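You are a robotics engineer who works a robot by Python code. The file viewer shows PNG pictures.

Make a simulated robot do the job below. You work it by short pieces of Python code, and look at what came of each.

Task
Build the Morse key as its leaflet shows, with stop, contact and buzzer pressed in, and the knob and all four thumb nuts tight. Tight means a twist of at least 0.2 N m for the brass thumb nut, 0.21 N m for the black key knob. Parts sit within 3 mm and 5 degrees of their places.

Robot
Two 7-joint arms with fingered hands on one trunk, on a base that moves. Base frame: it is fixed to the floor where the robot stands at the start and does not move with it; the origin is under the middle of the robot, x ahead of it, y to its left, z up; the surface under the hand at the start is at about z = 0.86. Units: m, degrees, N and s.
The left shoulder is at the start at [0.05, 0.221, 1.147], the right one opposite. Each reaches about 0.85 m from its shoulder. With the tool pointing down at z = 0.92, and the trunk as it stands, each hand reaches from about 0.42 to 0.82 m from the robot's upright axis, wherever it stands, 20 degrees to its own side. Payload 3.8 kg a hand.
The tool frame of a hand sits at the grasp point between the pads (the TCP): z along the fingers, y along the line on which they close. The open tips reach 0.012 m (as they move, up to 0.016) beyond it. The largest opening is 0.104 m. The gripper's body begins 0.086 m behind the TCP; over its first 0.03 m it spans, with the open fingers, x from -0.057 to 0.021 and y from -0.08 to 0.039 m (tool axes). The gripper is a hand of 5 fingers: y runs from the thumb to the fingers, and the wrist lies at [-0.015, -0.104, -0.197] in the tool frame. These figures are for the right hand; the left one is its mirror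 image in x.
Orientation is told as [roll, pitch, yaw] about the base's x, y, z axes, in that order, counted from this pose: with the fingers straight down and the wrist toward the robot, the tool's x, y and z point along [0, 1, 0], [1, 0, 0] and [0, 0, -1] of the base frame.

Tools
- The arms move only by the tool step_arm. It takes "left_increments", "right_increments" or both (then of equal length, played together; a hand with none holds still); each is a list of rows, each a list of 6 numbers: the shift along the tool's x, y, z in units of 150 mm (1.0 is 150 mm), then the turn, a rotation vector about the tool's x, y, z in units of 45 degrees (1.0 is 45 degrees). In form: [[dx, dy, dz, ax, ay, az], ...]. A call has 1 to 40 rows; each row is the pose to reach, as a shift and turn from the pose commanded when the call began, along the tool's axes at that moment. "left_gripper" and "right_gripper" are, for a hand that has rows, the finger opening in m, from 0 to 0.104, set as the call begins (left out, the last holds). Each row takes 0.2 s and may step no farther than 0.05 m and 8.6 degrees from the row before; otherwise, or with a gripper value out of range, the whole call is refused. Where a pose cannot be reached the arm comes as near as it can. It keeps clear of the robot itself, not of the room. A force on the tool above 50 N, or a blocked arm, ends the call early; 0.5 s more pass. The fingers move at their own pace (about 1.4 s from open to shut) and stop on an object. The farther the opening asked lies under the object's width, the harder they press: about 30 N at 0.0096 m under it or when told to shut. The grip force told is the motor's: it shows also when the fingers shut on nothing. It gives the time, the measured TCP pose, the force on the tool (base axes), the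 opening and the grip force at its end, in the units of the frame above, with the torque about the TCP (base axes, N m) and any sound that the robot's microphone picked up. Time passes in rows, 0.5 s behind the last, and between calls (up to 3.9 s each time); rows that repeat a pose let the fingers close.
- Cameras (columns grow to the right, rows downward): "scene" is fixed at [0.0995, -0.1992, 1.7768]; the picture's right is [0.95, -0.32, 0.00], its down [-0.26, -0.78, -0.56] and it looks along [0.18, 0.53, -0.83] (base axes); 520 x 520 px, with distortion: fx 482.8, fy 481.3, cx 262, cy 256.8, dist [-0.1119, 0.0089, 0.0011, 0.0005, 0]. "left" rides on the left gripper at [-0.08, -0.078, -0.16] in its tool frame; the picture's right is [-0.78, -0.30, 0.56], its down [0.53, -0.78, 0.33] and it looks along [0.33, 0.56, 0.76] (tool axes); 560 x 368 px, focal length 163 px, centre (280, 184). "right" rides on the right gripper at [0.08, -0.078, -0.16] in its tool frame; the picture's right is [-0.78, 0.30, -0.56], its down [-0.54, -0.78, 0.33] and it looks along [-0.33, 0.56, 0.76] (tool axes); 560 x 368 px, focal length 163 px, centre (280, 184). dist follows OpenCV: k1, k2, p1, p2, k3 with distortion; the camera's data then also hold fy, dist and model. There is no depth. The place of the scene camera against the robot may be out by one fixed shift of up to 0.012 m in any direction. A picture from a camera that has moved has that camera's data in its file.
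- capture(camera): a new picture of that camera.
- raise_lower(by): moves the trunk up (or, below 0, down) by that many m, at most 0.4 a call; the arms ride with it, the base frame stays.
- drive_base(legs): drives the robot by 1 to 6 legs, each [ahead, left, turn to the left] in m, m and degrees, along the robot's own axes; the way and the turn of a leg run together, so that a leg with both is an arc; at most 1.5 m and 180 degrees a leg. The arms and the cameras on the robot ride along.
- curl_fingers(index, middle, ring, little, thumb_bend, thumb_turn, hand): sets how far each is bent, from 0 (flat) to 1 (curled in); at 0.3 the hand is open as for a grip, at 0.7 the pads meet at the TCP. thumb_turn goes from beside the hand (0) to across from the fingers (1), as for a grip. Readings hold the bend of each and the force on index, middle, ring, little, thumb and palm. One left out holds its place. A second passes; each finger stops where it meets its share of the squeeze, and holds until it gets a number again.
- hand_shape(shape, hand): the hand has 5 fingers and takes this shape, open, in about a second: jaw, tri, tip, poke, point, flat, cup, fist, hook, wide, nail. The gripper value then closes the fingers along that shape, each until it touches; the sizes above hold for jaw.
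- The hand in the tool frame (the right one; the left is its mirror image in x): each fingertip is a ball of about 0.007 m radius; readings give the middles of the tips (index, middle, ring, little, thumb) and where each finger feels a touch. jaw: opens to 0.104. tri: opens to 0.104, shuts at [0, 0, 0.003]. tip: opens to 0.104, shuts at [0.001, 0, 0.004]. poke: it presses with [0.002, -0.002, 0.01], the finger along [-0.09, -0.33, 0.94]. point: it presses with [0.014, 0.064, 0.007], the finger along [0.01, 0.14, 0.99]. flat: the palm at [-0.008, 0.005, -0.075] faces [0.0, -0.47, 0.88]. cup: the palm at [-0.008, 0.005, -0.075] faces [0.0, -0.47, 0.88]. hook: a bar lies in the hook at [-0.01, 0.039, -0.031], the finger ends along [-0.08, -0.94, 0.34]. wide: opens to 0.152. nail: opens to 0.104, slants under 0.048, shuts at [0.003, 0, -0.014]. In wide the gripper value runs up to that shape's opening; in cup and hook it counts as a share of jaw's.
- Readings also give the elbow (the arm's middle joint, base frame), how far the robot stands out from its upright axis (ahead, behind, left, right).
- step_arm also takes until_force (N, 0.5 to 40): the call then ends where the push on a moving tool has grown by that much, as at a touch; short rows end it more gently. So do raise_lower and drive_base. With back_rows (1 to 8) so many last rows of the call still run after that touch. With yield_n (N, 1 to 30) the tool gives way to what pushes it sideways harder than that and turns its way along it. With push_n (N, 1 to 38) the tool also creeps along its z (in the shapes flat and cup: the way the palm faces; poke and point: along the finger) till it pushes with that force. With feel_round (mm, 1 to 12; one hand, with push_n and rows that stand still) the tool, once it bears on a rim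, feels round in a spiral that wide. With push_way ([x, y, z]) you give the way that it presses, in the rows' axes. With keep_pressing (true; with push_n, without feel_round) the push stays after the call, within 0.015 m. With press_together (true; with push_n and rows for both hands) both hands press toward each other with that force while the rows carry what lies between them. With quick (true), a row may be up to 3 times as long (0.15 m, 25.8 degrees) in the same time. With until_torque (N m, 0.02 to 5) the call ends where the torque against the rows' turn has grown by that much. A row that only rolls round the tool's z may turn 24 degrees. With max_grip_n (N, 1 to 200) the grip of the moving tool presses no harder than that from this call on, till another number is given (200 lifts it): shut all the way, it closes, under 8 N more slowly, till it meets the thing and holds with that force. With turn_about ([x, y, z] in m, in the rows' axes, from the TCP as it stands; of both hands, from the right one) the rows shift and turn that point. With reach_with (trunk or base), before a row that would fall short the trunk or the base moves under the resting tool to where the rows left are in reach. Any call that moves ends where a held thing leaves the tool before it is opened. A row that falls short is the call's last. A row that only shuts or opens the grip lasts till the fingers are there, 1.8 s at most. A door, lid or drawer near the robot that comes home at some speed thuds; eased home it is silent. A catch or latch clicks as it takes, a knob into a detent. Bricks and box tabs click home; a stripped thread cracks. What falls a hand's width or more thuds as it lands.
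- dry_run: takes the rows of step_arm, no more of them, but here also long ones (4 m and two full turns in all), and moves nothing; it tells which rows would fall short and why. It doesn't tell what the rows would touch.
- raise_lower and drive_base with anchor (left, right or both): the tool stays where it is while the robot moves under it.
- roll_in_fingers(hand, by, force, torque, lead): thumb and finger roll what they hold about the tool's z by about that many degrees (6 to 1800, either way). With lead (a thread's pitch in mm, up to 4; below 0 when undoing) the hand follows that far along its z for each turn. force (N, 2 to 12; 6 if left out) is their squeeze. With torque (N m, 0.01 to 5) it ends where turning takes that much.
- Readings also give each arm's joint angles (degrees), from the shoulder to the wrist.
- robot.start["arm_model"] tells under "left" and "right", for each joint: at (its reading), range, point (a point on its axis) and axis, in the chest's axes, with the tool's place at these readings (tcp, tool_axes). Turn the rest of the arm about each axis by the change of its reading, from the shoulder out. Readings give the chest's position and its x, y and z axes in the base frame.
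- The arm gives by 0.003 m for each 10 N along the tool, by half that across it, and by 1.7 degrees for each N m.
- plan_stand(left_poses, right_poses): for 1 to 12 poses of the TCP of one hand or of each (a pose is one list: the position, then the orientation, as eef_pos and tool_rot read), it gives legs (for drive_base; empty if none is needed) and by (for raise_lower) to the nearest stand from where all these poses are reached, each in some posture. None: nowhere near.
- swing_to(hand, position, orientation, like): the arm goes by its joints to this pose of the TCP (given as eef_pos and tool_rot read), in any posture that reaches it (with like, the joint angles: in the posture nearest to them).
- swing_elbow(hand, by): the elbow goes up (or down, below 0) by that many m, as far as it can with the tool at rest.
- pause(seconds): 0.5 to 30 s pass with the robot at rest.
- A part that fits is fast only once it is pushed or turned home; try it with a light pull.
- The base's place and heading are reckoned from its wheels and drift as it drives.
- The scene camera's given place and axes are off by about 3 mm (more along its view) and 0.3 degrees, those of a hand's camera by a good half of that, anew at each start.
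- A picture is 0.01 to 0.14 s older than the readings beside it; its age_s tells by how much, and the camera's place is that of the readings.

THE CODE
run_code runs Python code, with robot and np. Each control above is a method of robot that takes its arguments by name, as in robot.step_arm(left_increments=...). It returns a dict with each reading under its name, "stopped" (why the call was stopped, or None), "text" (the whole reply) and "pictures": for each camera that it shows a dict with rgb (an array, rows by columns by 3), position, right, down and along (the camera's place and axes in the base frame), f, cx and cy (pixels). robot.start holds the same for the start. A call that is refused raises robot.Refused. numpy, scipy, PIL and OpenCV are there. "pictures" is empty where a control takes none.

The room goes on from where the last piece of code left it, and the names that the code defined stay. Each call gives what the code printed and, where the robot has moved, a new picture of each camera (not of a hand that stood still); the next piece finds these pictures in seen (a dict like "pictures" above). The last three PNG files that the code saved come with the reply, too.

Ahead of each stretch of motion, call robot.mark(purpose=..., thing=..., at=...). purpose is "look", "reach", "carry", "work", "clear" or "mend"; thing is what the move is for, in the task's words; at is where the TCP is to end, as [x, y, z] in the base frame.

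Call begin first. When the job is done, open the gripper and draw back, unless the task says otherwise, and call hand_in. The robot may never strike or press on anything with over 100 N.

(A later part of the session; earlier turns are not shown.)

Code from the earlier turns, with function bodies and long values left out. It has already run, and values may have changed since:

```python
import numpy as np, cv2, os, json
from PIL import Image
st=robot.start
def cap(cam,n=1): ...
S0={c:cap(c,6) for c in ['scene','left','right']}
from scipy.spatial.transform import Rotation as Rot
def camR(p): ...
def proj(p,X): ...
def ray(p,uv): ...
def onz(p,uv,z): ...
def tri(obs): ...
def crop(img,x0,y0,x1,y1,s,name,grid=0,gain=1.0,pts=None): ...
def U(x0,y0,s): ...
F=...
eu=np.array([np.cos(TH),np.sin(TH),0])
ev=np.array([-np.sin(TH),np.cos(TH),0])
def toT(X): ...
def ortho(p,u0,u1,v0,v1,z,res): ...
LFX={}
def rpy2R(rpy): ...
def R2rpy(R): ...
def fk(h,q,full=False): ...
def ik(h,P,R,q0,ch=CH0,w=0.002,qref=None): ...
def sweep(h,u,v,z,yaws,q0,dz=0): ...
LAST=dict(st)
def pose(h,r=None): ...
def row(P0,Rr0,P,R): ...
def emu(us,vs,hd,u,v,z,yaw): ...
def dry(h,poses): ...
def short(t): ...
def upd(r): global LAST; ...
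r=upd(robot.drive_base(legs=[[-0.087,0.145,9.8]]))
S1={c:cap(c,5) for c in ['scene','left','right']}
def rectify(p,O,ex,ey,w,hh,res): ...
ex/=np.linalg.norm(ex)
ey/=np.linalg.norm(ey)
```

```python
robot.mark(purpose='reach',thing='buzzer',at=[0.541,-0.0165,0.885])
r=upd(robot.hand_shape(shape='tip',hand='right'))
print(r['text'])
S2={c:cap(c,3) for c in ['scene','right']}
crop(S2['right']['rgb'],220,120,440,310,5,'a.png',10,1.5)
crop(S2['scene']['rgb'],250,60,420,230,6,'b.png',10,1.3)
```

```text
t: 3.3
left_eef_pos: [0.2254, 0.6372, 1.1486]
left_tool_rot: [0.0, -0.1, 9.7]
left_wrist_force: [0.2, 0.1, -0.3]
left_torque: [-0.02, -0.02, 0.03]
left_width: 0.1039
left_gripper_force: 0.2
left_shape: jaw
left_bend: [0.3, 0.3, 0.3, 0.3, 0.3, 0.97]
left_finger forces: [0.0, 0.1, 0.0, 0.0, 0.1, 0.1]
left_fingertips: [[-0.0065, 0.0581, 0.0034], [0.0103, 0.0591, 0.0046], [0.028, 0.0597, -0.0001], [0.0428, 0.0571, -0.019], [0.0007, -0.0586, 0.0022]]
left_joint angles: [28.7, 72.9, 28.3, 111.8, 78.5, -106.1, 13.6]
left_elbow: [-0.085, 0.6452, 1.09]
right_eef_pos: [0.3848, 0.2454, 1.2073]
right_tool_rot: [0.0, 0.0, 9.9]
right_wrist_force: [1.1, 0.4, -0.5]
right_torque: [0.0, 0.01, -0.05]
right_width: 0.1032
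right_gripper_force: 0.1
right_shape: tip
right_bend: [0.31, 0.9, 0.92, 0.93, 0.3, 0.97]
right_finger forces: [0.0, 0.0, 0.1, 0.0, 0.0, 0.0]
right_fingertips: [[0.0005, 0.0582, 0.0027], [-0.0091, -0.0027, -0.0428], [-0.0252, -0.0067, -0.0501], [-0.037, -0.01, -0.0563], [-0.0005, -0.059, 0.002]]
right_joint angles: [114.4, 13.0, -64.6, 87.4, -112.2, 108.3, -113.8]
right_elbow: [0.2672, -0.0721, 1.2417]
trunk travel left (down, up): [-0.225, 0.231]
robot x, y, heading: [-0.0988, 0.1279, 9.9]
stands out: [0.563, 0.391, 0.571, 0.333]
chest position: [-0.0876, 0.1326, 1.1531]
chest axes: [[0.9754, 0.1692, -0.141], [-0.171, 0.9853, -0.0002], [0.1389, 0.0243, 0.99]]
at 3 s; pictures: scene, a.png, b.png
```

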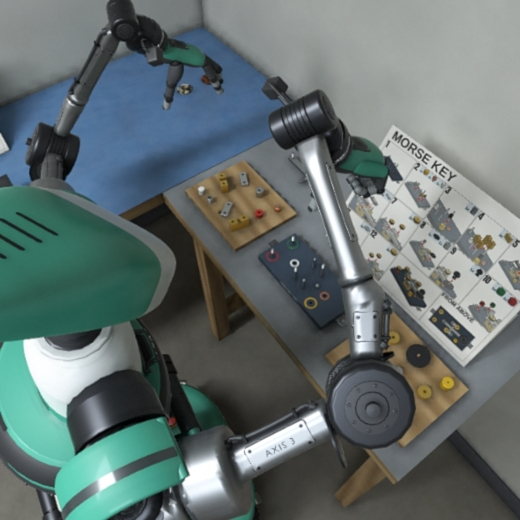

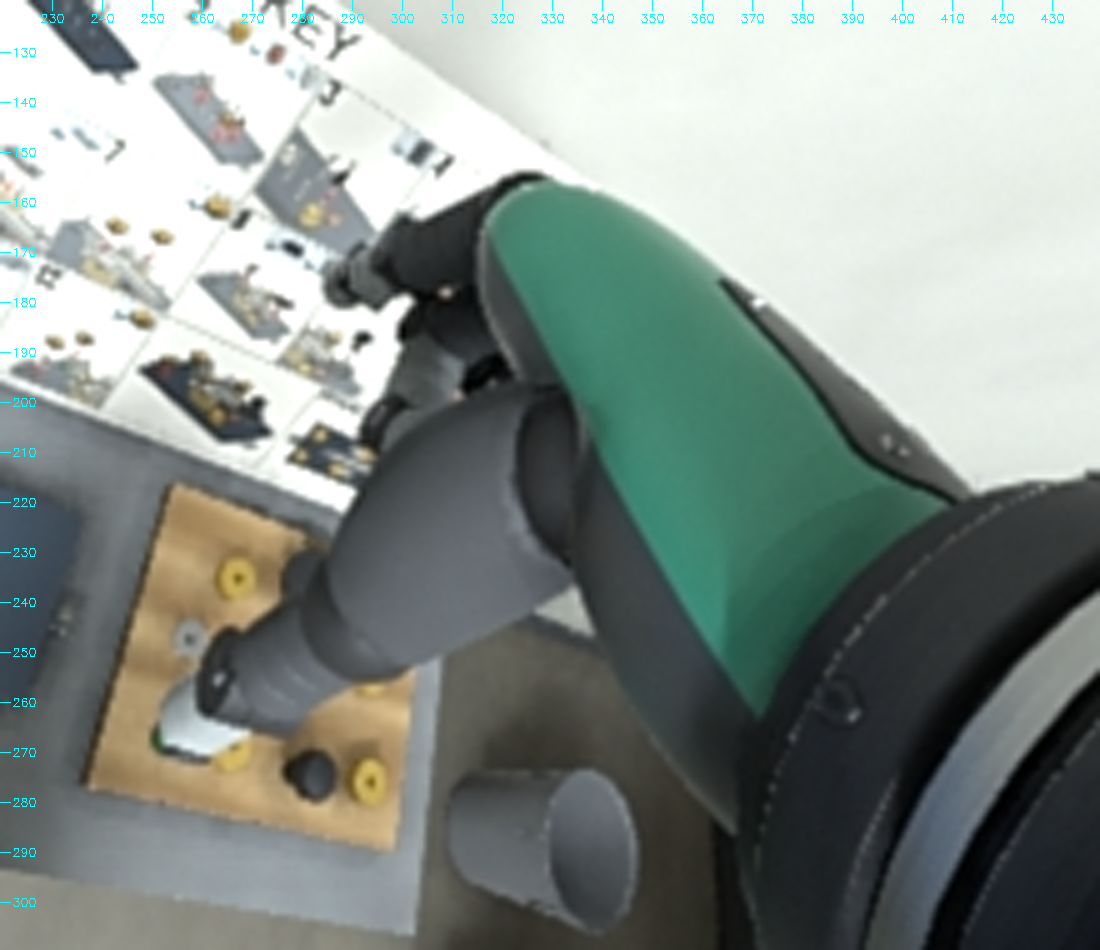

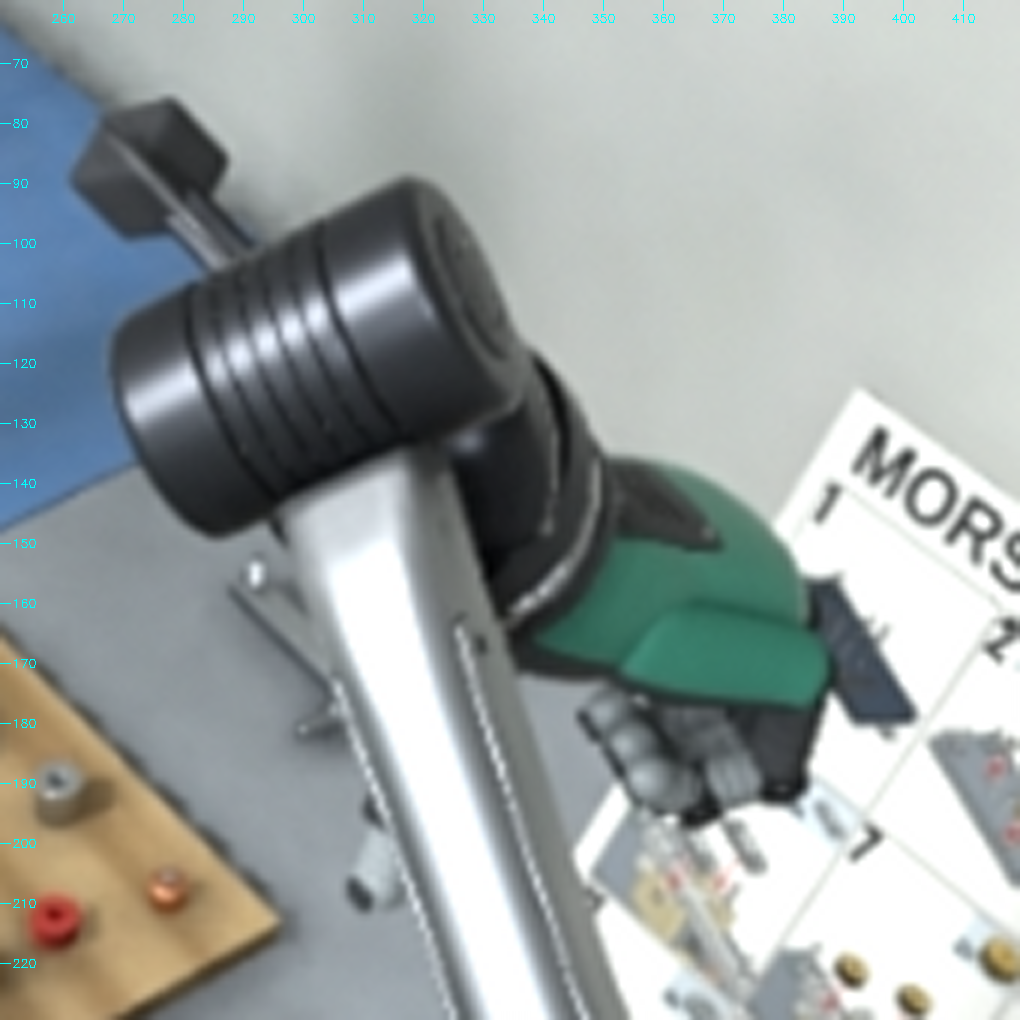

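```python
from scipy.spatial.transform import Slerp
from scipy.interpolate import BSpline
THD=17.7
def T2B(u,v,z): return u*eu+v*ev+np.array([0,0,z])
def RT(yaw,roll=0,pitch=0):
    # orientation with yaw counted from the bench's axes
    return Rot.from_euler('z',THD,degrees=True).as_matrix()@rpy2R([roll,pitch,yaw])
def yawT(R): return R2rpy(Rot.from_euler('z',-THD,degrees=True).as_matrix()@R)
def path(P0,Rr0,wps,vmax=0.04,wmax=7.5,nmin=2,n=None):
    """wps: list of (P,R); inner ones are control points of a smooth curve."""
    Ps=np.array([P0]+[w[0] for w in wps],float); Rs=[Rr0]+[w[1] for w in wps]
    E=[yawT(r) for r in Rs]
    for i in range(1,len(E)):
        E[i][2]=E[i-1][2]+((E[i][2]-E[i-1][2]+180)%360-180)
    C=np.c_[Ps,np.array(E)]
    k=min(2,len(C)-1)
    t=np.r_[[0]*k,np.linspace(0,1,len(C)-k+1),[1]*k]
    D=BSpline(t,C,k)(np.linspace(0,1,801))
    ds=np.maximum(np.linalg.norm(np.diff(D[:,:3],axis=0),axis=1)/vmax,np.linalg.norm(np.diff(D[:,3:],axis=0),axis=1)/wmax)+1e-9
    s=np.r_[0,np.cumsum(ds)]; L=s[-1]
    N=max(nmin,int(np.ceil(L+min(2.5,L*0.6)))) if n is None else n
    # trapezoid profile
    a=min(0.45,max(1e-3,min(1-L/N,2.5/N))) 
    tt=np.arange(1,N+1)/N; vp=1/(1-a)
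    f=np.where(tt<a,0.5*vp*tt**2/a,np.where(tt>1-a,1-0.5*vp*(1-tt)**2/a,vp*(tt-a/2)))
    Q=np.array([np.interp(f*L,s,D[:,j]) for j in range(6)]).T
    return [(q[:3],RT(q[5],q[3],q[4])) for q in Q]
LOG=[]
def brief(r,h):
    P,R=pose(h,r); T=toT(P)[0]
    s='%s uvz=%s rot=%s F=%s Tq=%s w=%.4f grip=%.1f ff=%s'%(h,np.round(T,4),np.round(yawT(R),1),r[h+'_wrist_force'],r[h+'_torque'],r[h+'_width'],r[h+'_gripper_force'],r[h+'_finger forces'])
    return s
STD=('t','stopped','text','pictures','trunk travel left (down, up)','robot x, y, heading','stands out','chest position','chest axes')
def show(r,hs):
    for h in hs: print(brief(r,h),'q=',r[h+'_joint angles'])
    ex={k:v for k,v in r.items() if k not in STD and not any(k==hh+'_'+s for hh in ('left','right') for s in ('eef_pos','tool_rot','wrist_force','torque','width','gripper_force','shape','bend','finger forces','fingertips','joint angles','elbow'))}
    lines=[l for l in r['text'].split('\n') if l.split(':')[0] not in r]
    print('t',r.get('t'),'stopped:',r['stopped'],ex,lines)
def go(left=None,right=None,lg=None,rg=None,vmax=0.04,wmax=7.5,nmin=2,hold=0,test=False,quiet=False,base=None,**kw):
    W={h:w for h,w in (('left',left),('right',right)) if w is not None}
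    B={h:(base[h] if base and h in base else pose(h)) for h in W}
    N=max(len(path(*B[h],w,vmax,wmax,nmin)) for h,w in W.items())
    a={}
    for h,w in W.items():
        ps=path(*B[h],w,vmax,wmax,n=N); ps+= [ps[-1]]*hold
        a[h+'_increments']=[row(*B[h],P,R) for P,R in ps]
    if test:
        t=robot.dry_run(**a)['text']; print(N,'rows:',[l for l in t.split('\n') if 'fingertips' not in l]); return
    if lg is not None: a['left_gripper']=lg
    if rg is not None: a['right_gripper']=rg
    r=upd(robot.step_arm(**a,**kw)); LOG.append(r['text'])
    if not quiet: show(r,list(W))
    return r
VIEWS=[]
def look(cams,n=4,tag=''):
    out={}
    for c in cams:
        p=cap(c,n); p['cam']=c; p['tag']=tag
        if c!='scene': p['tcp']=pose(c); p['tips']=np.array(LAST[c+'_fingertips']); p['w']=LAST[c+'_width']
        p['id']=len(VIEWS); VIEWS.append(p); out[c]=p
    return out
print(toT(pose('right')[0]),yawT(pose('right')[1]))
w1=[(T2B(0.46,0.03,1.03),RT(5))]
go(right=w1,test=True)
go(right=[(T2B(0.46,0.03,1.03),RT(5)),(T2B(0.51,-0.18,0.96),RT(8)),(T2B(0.51,-0.18,0.88),RT(8))],test=True)
r=go(right=w1,rg=0.05)
V=look(['right','scene'],tag='way to buzzer')
```

```text
[[0.44119385 0.11679121 1.2073    ]] [ 0.   0.  -7.8]
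8 rows: ['every row is in reach']
15 rows: ['every row is in reach']
right uvz=[0.4625 0.0305 1.0321] rot=[-0.1  0.   4.7] F=[-0.4, -0.5, -0.8] Tq=[0.03, 0.03, -0.01] w=0.0487 grip=0.1 ff=[0.0, 0.0, 0.0, 0.0, 0.0, 0.1] q= [98.5, 38.8, -77.0, 109.1, -116.4, 82.3, -123.1]
t 6.0 stopped: None {"right joints allow a turn about the tool's z of": [140.0, -30.0]} []
at 6 s; pictures: scene, right
```

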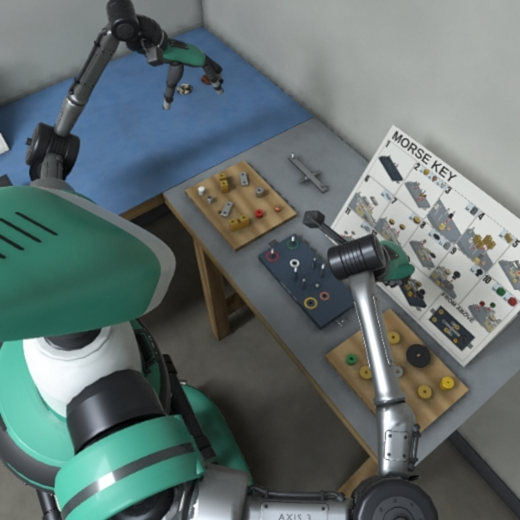

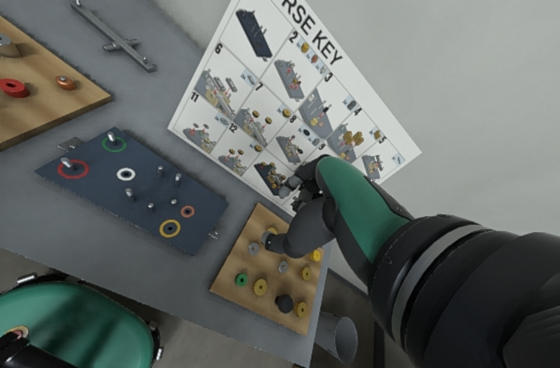

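```python
CT={}
for h in ['left','right']:
    p=st['pictures'][h]; P,R=pose(h,st)
    CT[h]=(R.T@(p['position']-P), R.T@camR(p).T)
    print(h,np.round(CT[h][0],4),np.round(CT[h][1].T,4))
def ortho_R(M):
    u,s,vt=np.linalg.svd(M); return u@vt
def tcp_from(p,h):
    R=ortho_R(camR(p).T@CT[h][1].T); return np.array(p['position'])-R@CT[h][0],R
for p in [r['pictures']['right'],V['right']]:
    P,R=tcp_from(p,'right'); print(np.round(toT(P),4),np.round(yawT(R),2))
print(r['text'])
crop(V['right']['rgb'],25,115,240,265,5.5,'a.png',10,1.4)
crop(V['right']['rgb'],200,190,340,345,7,'b.png',10,1.4)
Image.fromarray(rectify(V['right'],LFX['BL'],ex,ey,0.43,0.31,0.0003)).save('c.png')
```

```text
left [-0.08   -0.0766 -0.1622] [[-0.7762 -0.297   0.5561]
 [ 0.5352 -0.7766  0.3324]
 [ 0.3332  0.5557  0.7618]]
right [ 0.0802 -0.0787 -0.1607] [[-0.7768  0.296  -0.5558]
 [-0.5338 -0.7778  0.332 ]
 [-0.334   0.5544  0.7622]]
Traceback (most recent call last):
  File "code14", line 11, in <module>
    for p in [r['pictures']['right'],V['right']]:
              ~~~~~~~~~~~~~^^^^^^^^^
KeyError: 'right'
at 6 s; pictures: none, as the robot has not moved
```

```python
def off(p,P,R): return np.round(R.T@(p['position']-P),4), np.round(np.degrees(Rot.from_matrix(ortho_R((R.T@camR(p).T)@CT[p['cam']][1].T)).as_rotvec()),2)
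for nm,S,ps in [('S0',S0,{'left':([0.4042,0.4441,1.1487],[0,0.1,0]),'right':([0.4964,0.0315,1.2068],[0,0.1,0.1])}),
                ('S1',S1,{'left':([0.2259,0.6368,1.1486],[0,0,9.7]),'right':([0.3853,0.245,1.207],[0,0.1,9.9])}),
                ('S2',S2,{'right':([0.3848,0.2454,1.2073],[0,0,9.9])})]:
    for h,(P,e) in ps.items():
        S[h]['cam']=h; print(nm,h,off(S[h],np.array(P),rpy2R(e)),S[h]['position'])
print(off(V['right'],*pose('right')),V['right']['position'],seen['right']['position'])
P,R=tcp_from(V['right'],'right'); print(np.round(toT(P),4),np.round(yawT(R),2))
print(LOG[-1])
crop(V['right']['rgb'],25,115,240,265,5.5,'a.png',10,1.4)
crop(V['right']['rgb'],200,190,340,345,7,'b.png',10,1.4)
Image.fromarray(rectify(V['right'],LFX['BL'],ex,ey,0.43,0.31,0.0003)).save('c.png')
```

```text
S0 left (array([-0.08  , -0.0766, -0.1622]), array([-0., -0.,  0.])) [0.3279 0.3641 1.311 ]
S0 right (array([ 0.0802, -0.0787, -0.1607]), array([ 0.,  0., -0.])) [0.4178 0.1116 1.3676]
S1 left (array([-0.0799, -0.0772, -0.1602]), array([ 0.04,  0.07, -0.17])) [0.1633 0.545  1.3088]
S1 right (array([ 0.0799, -0.0767, -0.1607]), array([-0.02, -0.04, -0.05])) [0.2963 0.3106 1.3678]
S2 right (array([ 0.0804, -0.0763, -0.1609]), array([-0.06, -0.1 , -0.06])) [0.2958 0.3115 1.3682]
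(array([ 0.0797, -0.0789, -0.1598]), array([-0.09, -0.1 , -0.  ])) [0.3279 0.2136 1.1918] [0.3279 0.2136 1.1918]
[[0.4627 0.0297 1.0315]] [-0.2  -0.09  4.7 ]
t: 6.0
left_eef_pos: [0.2255, 0.6371, 1.1486]
left_tool_rot: [0.0, -0.1, 9.7]
left_wrist_force: [-0.2, 0.4, 0.3]
left_torque: [0.01, 0.01, -0.03]
left_width: 0.1039
left_gripper_force: 0.1
left_shape: jaw
left_bend: [0.3, 0.3, 0.3, 0.3, 0.3, 0.97]
left_finger forces: [0.0, 0.0, 0.0, 0.0, 0.0, 0.1]
left_fingertips: [[-0.0065, 0.0581, 0.0034], [0.0103, 0.0591, 0.0046], [0.028, 0.0597, -0.0001], [0.0428, 0.0571, -0.019], [0.0007, -0.0586, 0.0022]]
left_joint angles: [28.6, 72.8, 28.4, 111.8, 78.3, -106.1, 13.5]
left_elbow: [-0.0842, 0.6426, 1.0889]
right_eef_pos: [0.4313, 0.1697, 1.0321]
right_tool_rot: [-0.1, 0.0, 22.4]
right_wrist_force: [-0.4, -0.5, -0.8]
right_torque: [0.03, 0.03, -0.01]
right_width: 0.0487
right_gripper_force: 0.1
right_shape: tip
right_bend: [0.51, 0.93, 0.95, 0.96, 0.51, 1.0]
right_finger forces: [0.0, 0.0, 0.0, 0.0, 0.0, 0.1]
right_fingertips: [[-0.0001, 0.0316, 0.0043], [-0.009, -0.004, -0.0467], [-0.025, -0.0064, -0.0547], [-0.0366, -0.0088, -0.0619], [0.0002, -0.0315, 0.0031]]
right_joint angles: [98.5, 38.8, -77.0, 109.1, -116.4, 82.3, -123.1]
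right_elbow: [0.2606, -0.1922, 1.1565]
right joints allow a turn about the tool's z of: [140.0, -30.0]
trunk travel left (down, up): [-0.225, 0.231]
robot x, y, heading: [-0.0988, 0.1279, 9.9]
stands out: [0.58, 0.391, 0.571, 0.449]
chest position: [-0.0871, 0.1309, 1.1527]
chest axes: [[0.9756, 0.1692, -0.1401], [-0.1709, 0.9853, -0.0001], [0.1381, 0.0241, 0.9901]]
at 6 s; pictures: a.png, b.png, c.png
```

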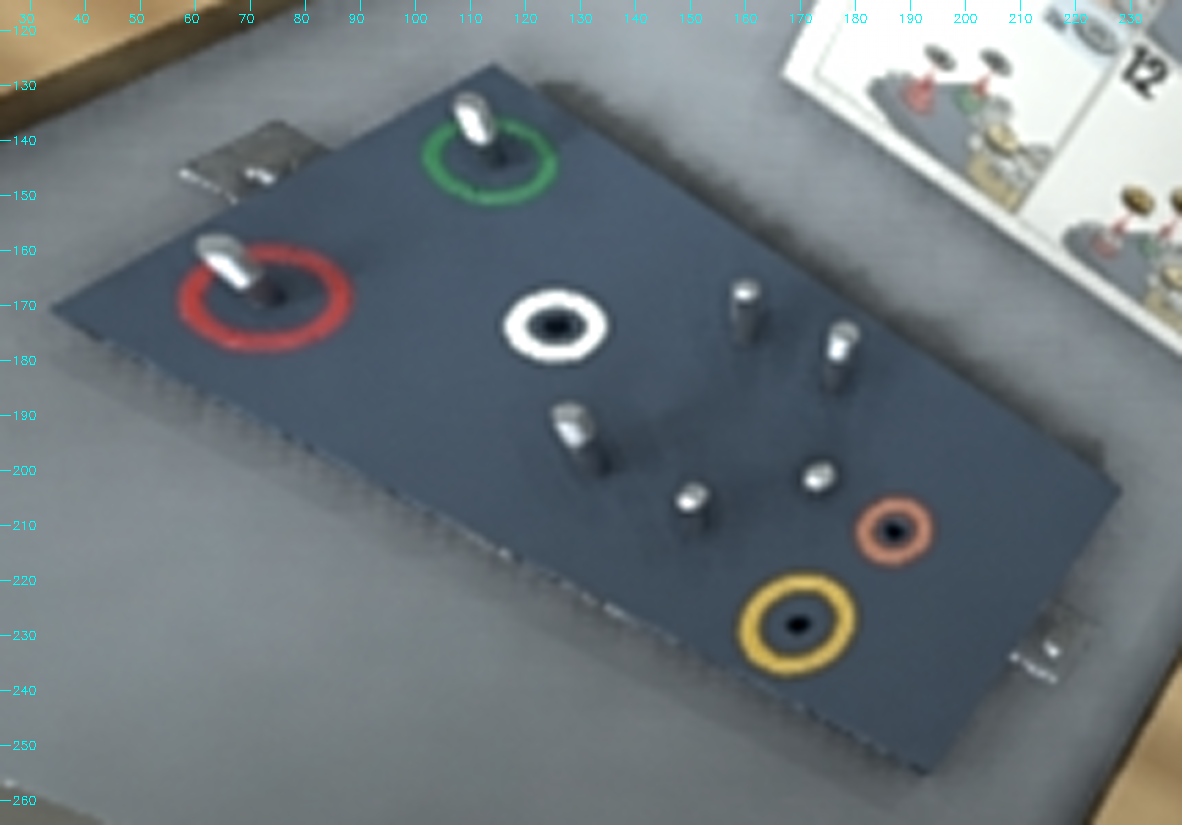

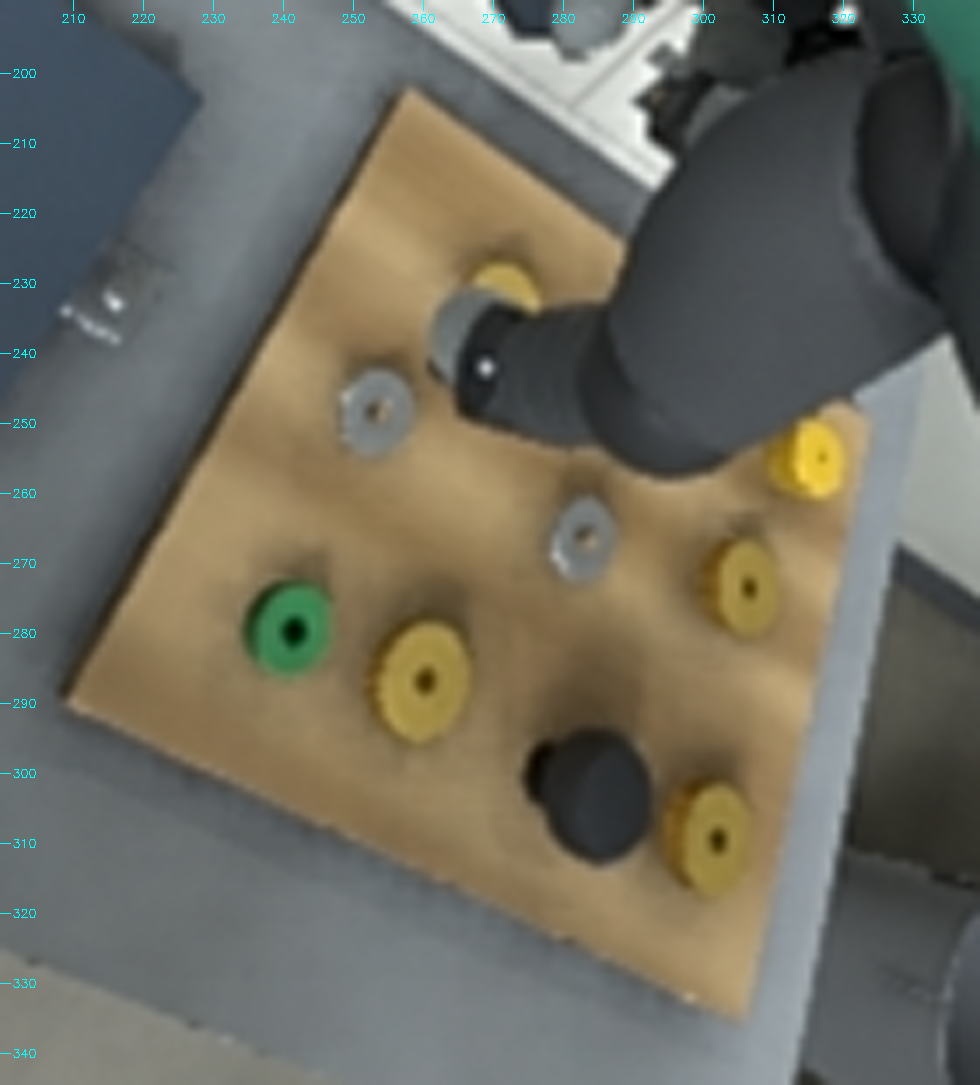

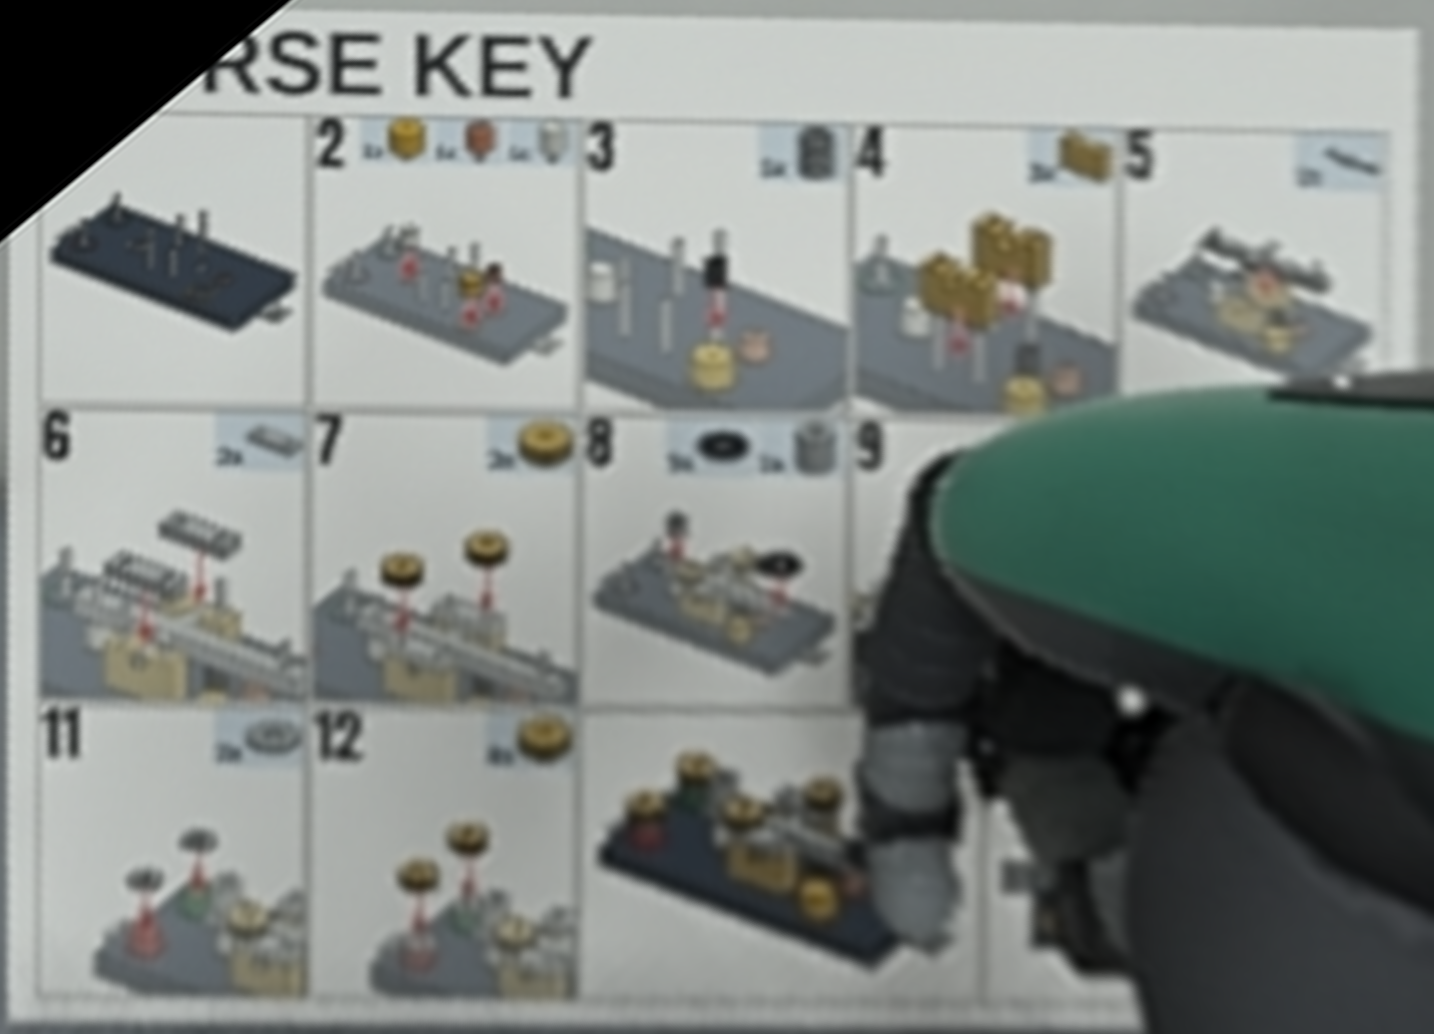

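```python
from scipy.ndimage import map_coordinates, gaussian_filter1d
for tag,S in [('S0',S0),('S1',S1),('S2',S2)]:
    for c,p in S.items():
        p['cam']=c; p['tag']=tag; p['id']=len(VIEWS); VIEWS.append(p)
print([(p['id'],p['cam'],p['tag']) for p in VIEWS])
def samp(img,uv):
    sh=uv.shape[:-1]; q=uv.reshape(-1,2)
    return np.stack([map_coordinates(img[...,k],[q[:,1],q[:,0]],order=3,mode='nearest',prefilter=True) for k in range(3)],-1).reshape(*sh,3)
def subimg(p,c,r):
    a=np.linspace(0,2*np.pi,16); uv=proj(p,c+r*np.c_[np.cos(a),np.sin(a),0*a])
    x0,y0=np.maximum(np.floor(uv.min(0)-8),0).astype(int); x1,y1=np.ceil(uv.max(0)+8).astype(int)
    return p['rgb'][y0:y1,x0:x1].astype(float),np.array([x0,y0])
def ring_fit(p,c,r,wid=0.004,it=4):
    """centre of a flat painted ring (ridge fit); returns pixel centre, centre in plane, radius, rms"""
    c=np.array(c,float); a=np.linspace(0,2*np.pi,48,endpoint=False); D=np.c_[np.cos(a),np.sin(a),0*a]
    for i in range(it):
        d=np.linspace(-wid,wid,33); X=c+(r+d)[None,:,None]*D[:,None,:]
        im,o=subimg(p,c,r+wid); uv=proj(p,X.reshape(-1,3)).reshape(48,33,2)
        S=samp(im,uv-o); bg=np.median(S[:,-3:].reshape(-1,3),0); fg=np.median(S[:,14:19].reshape(-1,3),0)
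        w=(S-bg)@(fg-bg)/np.sum((fg-bg)**2); w=np.clip(w-0.3,0,1.2)
        ok=w.sum(1)>0.5; dd=(w*d).sum(1)/np.maximum(w.sum(1),1e-6)
        A=np.c_[D[:,:2],np.ones(48)][ok]; b=dd[ok]; wt=np.ones(len(b))
        for k in range(8):
            x=np.linalg.lstsq(A*wt[:,None],b*wt,rcond=None)[0]; e=A@x-b; wt=1/np.sqrt(1+(e/max(1e-4,1.5*np.median(abs(e))))**4)
        c[:2]+=x[:2]; r+=x[2]
    return proj(p,c)[0],c,r,np.median(abs(e))
def spot_fit(p,uv,rad=2.2,sign=-1,it=4):
    """sub-pixel centre of a small dark (sign -1) or bright spot"""
    g=p['rgb'].astype(float).mean(2); uv=np.array(uv,float)
    for i in range(it):
        d=np.arange(-rad*1.3,rad*1.3+.01,0.25); dx,dy=np.meshgrid(d,d); rr=np.hypot(dx,dy)
        x0,y0=max(int(uv[0])-12,0),max(int(uv[1])-12,0)
        v=sign*map_coordinates(g[y0:y0+25,x0:x0+25],[uv[1]-y0+dy,uv[0]-x0+dx],order=3,mode='nearest')
        bg=np.median(v[(rr>rad)&(rr<rad*1.3)]); pk=v[rr<rad].max()
        w=np.clip(v-(bg+0.35*(pk-bg)),0,None)*(rr<=rad)
        uv=uv+[(w*dx).sum()/w.sum(),(w*dy).sum()/w.sum()]
    return uv
RINGS={'h_copper':0.0088,'h_yellow':0.0125,'h_white':0.0085,'ring_green':0.0118,'ring_red':0.0118}
PT={k:tri([(S0[c],np.array(uv)) for c,uv in o.items()])[0] for k,o in F.items()}
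OBS={p['id']:{} for p in VIEWS}
ims=[]
for p in VIEWS:
    for k,r0 in RINGS.items():
        c=PT[k].copy(); c[2]=0.869; uv=proj(p,c)[0]; H,Wd=p['rgb'].shape[:2]
        if not(12<uv[0]<Wd-8 and 10<uv[1]<H-10): continue
        uv,c,rr,e=ring_fit(p,c,r0,0.005); uv,c,rr,e=ring_fit(p,c,rr,0.0042)
        OBS[p['id']][k]=uv
        print(p['id'],p['cam'],p['tag'],k,np.round(uv,2),np.round(toT(c)[0],4),round(rr,4),round(e*1000,2))
```

```text
[(0, 'right', 'way to buzzer'), (1, 'scene', 'way to buzzer'), (2, 'scene', 'S0'), (3, 'left', 'S0'), (4, 'right', 'S0'), (5, 'scene', 'S1'), (6, 'left', 'S1'), (7, 'right', 'S1'), (8, 'scene', 'S2'), (9, 'right', 'S2')]
0 right way to buzzer h_copper [187.26 211.  ] [0.4503 0.1144 0.869 ] 0.0082 0.08
0 right way to buzzer h_yellow [169.76 227.85] [0.4147 0.1185 0.869 ] 0.0118 0.04
0 right way to buzzer h_white [125.78 173.78] [0.4507 0.2198 0.869 ] 0.0083 0.05
0 right way to buzzer ring_green [113.96 143.54] [0.4803 0.2645 0.869 ] 0.0121 0.08
0 right way to buzzer ring_red [ 73.31 168.59] [0.4214 0.2645 0.869 ] 0.0121 0.08
1 scene way to buzzer h_copper [324.07 295.46] [0.447  0.1158 0.869 ] 0.0081 0.04
1 scene way to buzzer h_yellow [310.24 302.54] [0.4118 0.12   0.869 ] 0.0118 0.07
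1 scene way to buzzer h_white [294.08 262.66] [0.4477 0.2209 0.869 ] 0.0082 0.06
1 scene way to buzzer ring_green [292.21 243.52] [0.4773 0.2653 0.869 ] 0.0121 0.18
1 scene way to buzzer ring_red [271.94 255.77] [0.4188 0.2656 0.869 ] 0.0118 0.06
2 scene S0 h_copper [324.14 295.47] [0.4471 0.1157 0.869 ] 0.0081 0.08
2 scene S0 h_yellow [310.3  302.54] [0.4119 0.12   0.869 ] 0.0117 0.07
2 scene S0 h_white [294.09 262.66] [0.4477 0.2209 0.869 ] 0.0081 0.09
2 scene S0 ring_green [292.23 243.41] [0.4776 0.2655 0.869 ] 0.0121 0.21
2 scene S0 ring_red [271.94 255.67] [0.4189 0.2658 0.869 ] 0.0119 0.13
3 left S0 h_copper [436.87 201.32] [0.4453 0.1156 0.869 ] 0.0083 0.05
3 left S0 h_yellow [456.54 215.15] [0.4092 0.1197 0.869 ] 0.012 0.08
3 left S0 h_white [397.   237.91] [0.4455 0.2227 0.869 ] 0.0083 0.05
3 left S0 ring_green [369.37 241.47] [0.4753 0.2681 0.869 ] 0.0123 0.08
3 left S0 ring_red [394.43 264.65] [0.4156 0.2681 0.869 ] 0.0121 0.05
4 right S0 h_copper [ 82.12 241.52] [0.4475 0.1162 0.869 ] 0.0082 0.04
4 right S0 h_yellow [ 68.2  261.25] [0.4122 0.1204 0.869 ] 0.0118 0.06
5 scene S1 h_copper [324.08 295.45] [0.447  0.1158 0.869 ] 0.0082 0.05
5 scene S1 h_yellow [310.26 302.53] [0.4119 0.12   0.869 ] 0.0117 0.07
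5 scene S1 h_white [294.08 262.67] [0.4477 0.2209 0.869 ] 0.0082 0.06
5 scene S1 ring_green [292.21 243.52] [0.4774 0.2653 0.869 ] 0.0121 0.11
5 scene S1 ring_red [271.96 255.75] [0.4188 0.2656 0.869 ] 0.0119 0.07
6 left S1 h_copper [512.7  100.32] [0.4422 0.117  0.869 ] 0.01 0.44
6 left S1 h_yellow [534.85 104.98] [0.413  0.1133 0.869 ] 0.0119 0.05
6 left S1 h_white [457.91 134.81] [0.4489 0.216  0.869 ] 0.0083 0.06
6 left S1 ring_green [424.82 142.2 ] [0.4782 0.2611 0.869 ] 0.0122 0.11
6 left S1 ring_red [451.3  157.69] [0.4188 0.2611 0.869 ] 0.012 0.13
7 right S1 h_copper [213.02 235.18] [0.4498 0.1118 0.869 ] 0.0082 0.07
7 right S1 h_yellow [206.3  248.01] [0.4143 0.1158 0.869 ] 0.0118 0.11
7 right S1 h_white [172.69 222.91] [0.4498 0.2166 0.869 ] 0.0082 0.04
7 right S1 ring_green [158.78 203.77] [0.4833 0.2653 0.869 ] 0.0107 0.7
7 right S1 ring_red [141.49 230.51] [0.4147 0.2663 0.869 ] 0.0131 0.43
8 scene S2 h_copper [324.08 295.45] [0.447  0.1158 0.869 ] 0.0082 0.05
8 scene S2 h_yellow [310.25 302.54] [0.4119 0.12   0.869 ] 0.0117 0.08
8 scene S2 h_white [294.08 262.67] [0.4477 0.2209 0.869 ] 0.0082 0.08
8 scene S2 ring_green [292.21 243.53] [0.4773 0.2653 0.869 ] 0.012 0.15
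8 scene S2 ring_red [271.94 255.75] [0.4188 0.2656 0.869 ] 0.0119 0.09
9 right S2 h_copper [213.11 235.14] [0.4509 0.1118 0.869 ] 0.0082 0.07
9 right S2 h_yellow [206.44 247.9 ] [0.4155 0.1158 0.869 ] 0.0117 0.1
9 right S2 h_white [172.87 222.85] [0.451  0.2166 0.869 ] 0.0081 0.08
9 right S2 ring_green [156.28 205.44] [0.4785 0.2683 0.869 ] 0.0135 1.19
9 right S2 ring_red [145.93 228.74] [0.4216 0.2609 0.869 ] 0.0118 0.08
at 6 s; pictures: none, as the robot has not moved
```

```python
def circle_fit(p,c,r,wid=0.003,it=4,fixr=False,amask=None,n=72,ret=False):
    """edge fit of a level circle; returns pixel centre, centre in plane, radius, median residual"""
    c=np.array(c,float); a=np.linspace(0,2*np.pi,n,endpoint=False); D=np.c_[np.cos(a),np.sin(a),0*a]
    for i in range(it):
        w_=wid*(1 if i<it-2 else 0.6)
        d=np.linspace(-w_,w_,31); X=c+(r+d)[None,:,None]*D[:,None,:]
        im,o=subimg(p,c,r+wid); uv=proj(p,X.reshape(-1,3)).reshape(n,31,2)
        S=samp(im,uv-o); g=np.linalg.norm(np.gradient(S,axis=1),axis=2)
        g=g*np.exp(-0.5*(d/w_/1.2)**2)
        j=np.clip(g.argmax(1),1,29); I=np.arange(n); den=g[I,j-1]-2*g[I,j]+g[I,j+1]
        dd=d[j]+np.clip(np.where(abs(den)>1e-9,0.5*(g[I,j-1]-g[I,j+1])/np.where(abs(den)>1e-9,den,1),0),-1,1)*(d[1]-d[0])
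        ok=(g.argmax(1)>0)&(g.argmax(1)<30)
        if amask is not None: ok&=amask(proj(p,c+r*D))
        w0=np.sqrt(np.clip(g[I,j]/np.percentile(g[I,j],70),0,1))*ok
        A=np.c_[D[:,:2],np.zeros(n) if fixr else np.ones(n)]; wt=w0.copy()
        for k in range(10):
            x=np.linalg.lstsq(A*wt[:,None],dd*wt,rcond=None)[0]; e=A@x-dd
            wt=w0/np.sqrt(1+(e/max(1.5e-4,1.5*np.median(abs(e[ok]))))**4)
        pts=proj(p,c+(r+dd)[:,None]*D)
        c[:2]+=x[:2]; r+=x[2]
    out=(proj(p,c)[0],c,r,np.median(abs(e[ok])))
    return out+(pts,wt) if ret else out
def circ(c,r,n=40):
    a=np.linspace(0,2*np.pi,n); return np.array(c)+r*np.c_[np.cos(a),np.sin(a),0*a]
def tile(p,uv,half=14,s=8,curves=(),pts=None,gain=1.4,label=''):
    x0,y0=int(round(uv[0]))-half,int(round(uv[1]))-half
    pad=cv2.copyMakeBorder(p['rgb'].astype(np.float32),60,60,60,60,cv2.BORDER_CONSTANT)
    a=pad[y0+60:y0+60+2*half,x0+60:x0+60+2*half]*gain
    im=np.ascontiguousarray(np.clip(cv2.resize(a,None,fx=s,fy=s,interpolation=cv2.INTER_CUBIC),0,255).astype(np.uint8))
    for cv in curves:
        q=((np.array(cv)-[x0,y0]+.5)*s*16-8).astype(np.int32); cv2.polylines(im,[q],False,(255,0,255),1,cv2.LINE_AA,4)
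    if pts is not None:
        for q in (np.array(pts)-[x0,y0]+.5)*s-.5: cv2.circle(im,(int(round(q[0])),int(round(q[1]))),1,(0,255,255),-1)
    cv2.putText(im,label,(2,12),0,0.4,(0,255,255),1)
    return im
def sheet(ts,cols,name):
    h=max(t.shape[0] for t in ts); w=max(t.shape[1] for t in ts); rows=(len(ts)+cols-1)//cols
    o=np.zeros((rows*h,cols*w,3),np.uint8)
    for i,t in enumerate(ts): o[(i//cols)*h:(i//cols)*h+t.shape[0],(i%cols)*w:(i%cols)*w+t.shape[1]]=t
    Image.fromarray(o).save(name)
RAD={'nutA':0.0145,'nutB':0.0145,'nutC':0.0145,'nutD':0.0145,'washA':0.0115,'washB':0.0115,'disc':0.0245,'green':0.0105,'buzzer':0.0125}
v0=U(200,190,7)
man={0:{'nutB':v0(426,681),'nutC':v0(749,587),'nutD':v0(717,840),'washA':v0(377,411),'washB':v0(585,538),'green':v0(294,631),'buzzer':v0(822,457)},
     2:{k:F[k]['scene'] for k in RAD},3:{k:F[k]['left'] for k in ['nutA','washA','washB','disc','green','buzzer']},4:{k:F[k]['right'] for k in RAD}}
ts=[]
for vid,o in man.items():
    p=VIEWS[vid]
    for k,uv in o.items():
        c=onz(p,uv,0.88)[0]
        uv2,c,rr,e,pts,wt=circle_fit(p,c,RAD[k],0.003,ret=True)
        OBS[vid][k]=uv2
        print(vid,k,np.round(uv2-np.array(uv),2),round(rr,4),round(e*1000,2))
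        ts.append(tile(p,uv2,14 if k!='disc' else 20,7 if k!='disc' else 4.9,[proj(p,circ(c,rr))],None,label='%d %s'%(vid,k)))
sheet(ts,7,'a.png')
```

```text
0 nutB [-0.04 -0.13] 0.013 0.11
0 nutC [ 0.11 -0.01] 0.0132 0.19
0 nutD [ 0.19 -0.03] 0.0129 0.22
0 washA [0.27 0.04] 0.0108 0.11
0 washB [-0.05  0.41] 0.0115 0.27
0 green [-1.13 -0.42] 0.0111 0.24
0 buzzer [-0.42  0.33] 0.012 0.19
2 nutA [0.23 0.13] 0.013 0.09
2 nutB [0.23 0.02] 0.013 0.08
2 nutC [ 0.07 -0.01] 0.0131 0.08
2 nutD [0.15 0.17] 0.0132 0.08
2 washA [ 0.  -0.1] 0.011 0.07
2 washB [-0.01  0.01] 0.0111 0.14
2 disc [-0.27  0.71] 0.0256 0.19
2 green [0.21 0.14] 0.0102 0.08
2 buzzer [ 0.3  -0.03] 0.0114 0.15
3 nutA [-0.1  0.1] 0.0135 0.09
3 washA [-0.67  0.34] 0.0116 0.15
3 washB [-0.94  1.21] 0.0117 0.16
3 disc [-0.49  0.69] 0.0251 0.12
3 green [0.03 0.14] 0.0099 0.12
3 buzzer [0.15 0.82] 0.0122 0.21
4 nutA [0.08 0.01] 0.0131 0.13
4 nutB [ 0.12 -0.08] 0.013 0.16
4 nutC [0.21 0.07] 0.0129 0.11
4 nutD [ 0.03 -0.03] 0.013 0.16
4 washA [ 0.01 -0.06] 0.0109 0.18
4 washB [0.03 0.06] 0.0109 0.08
4 disc [0.19 0.01] 0.0248 0.12
4 green [ 0.55 -0.22] 0.0103 0.16
4 buzzer [ 0.21 -0.03] 0.0114 0.2
at 6 s; pictures: a.png
```

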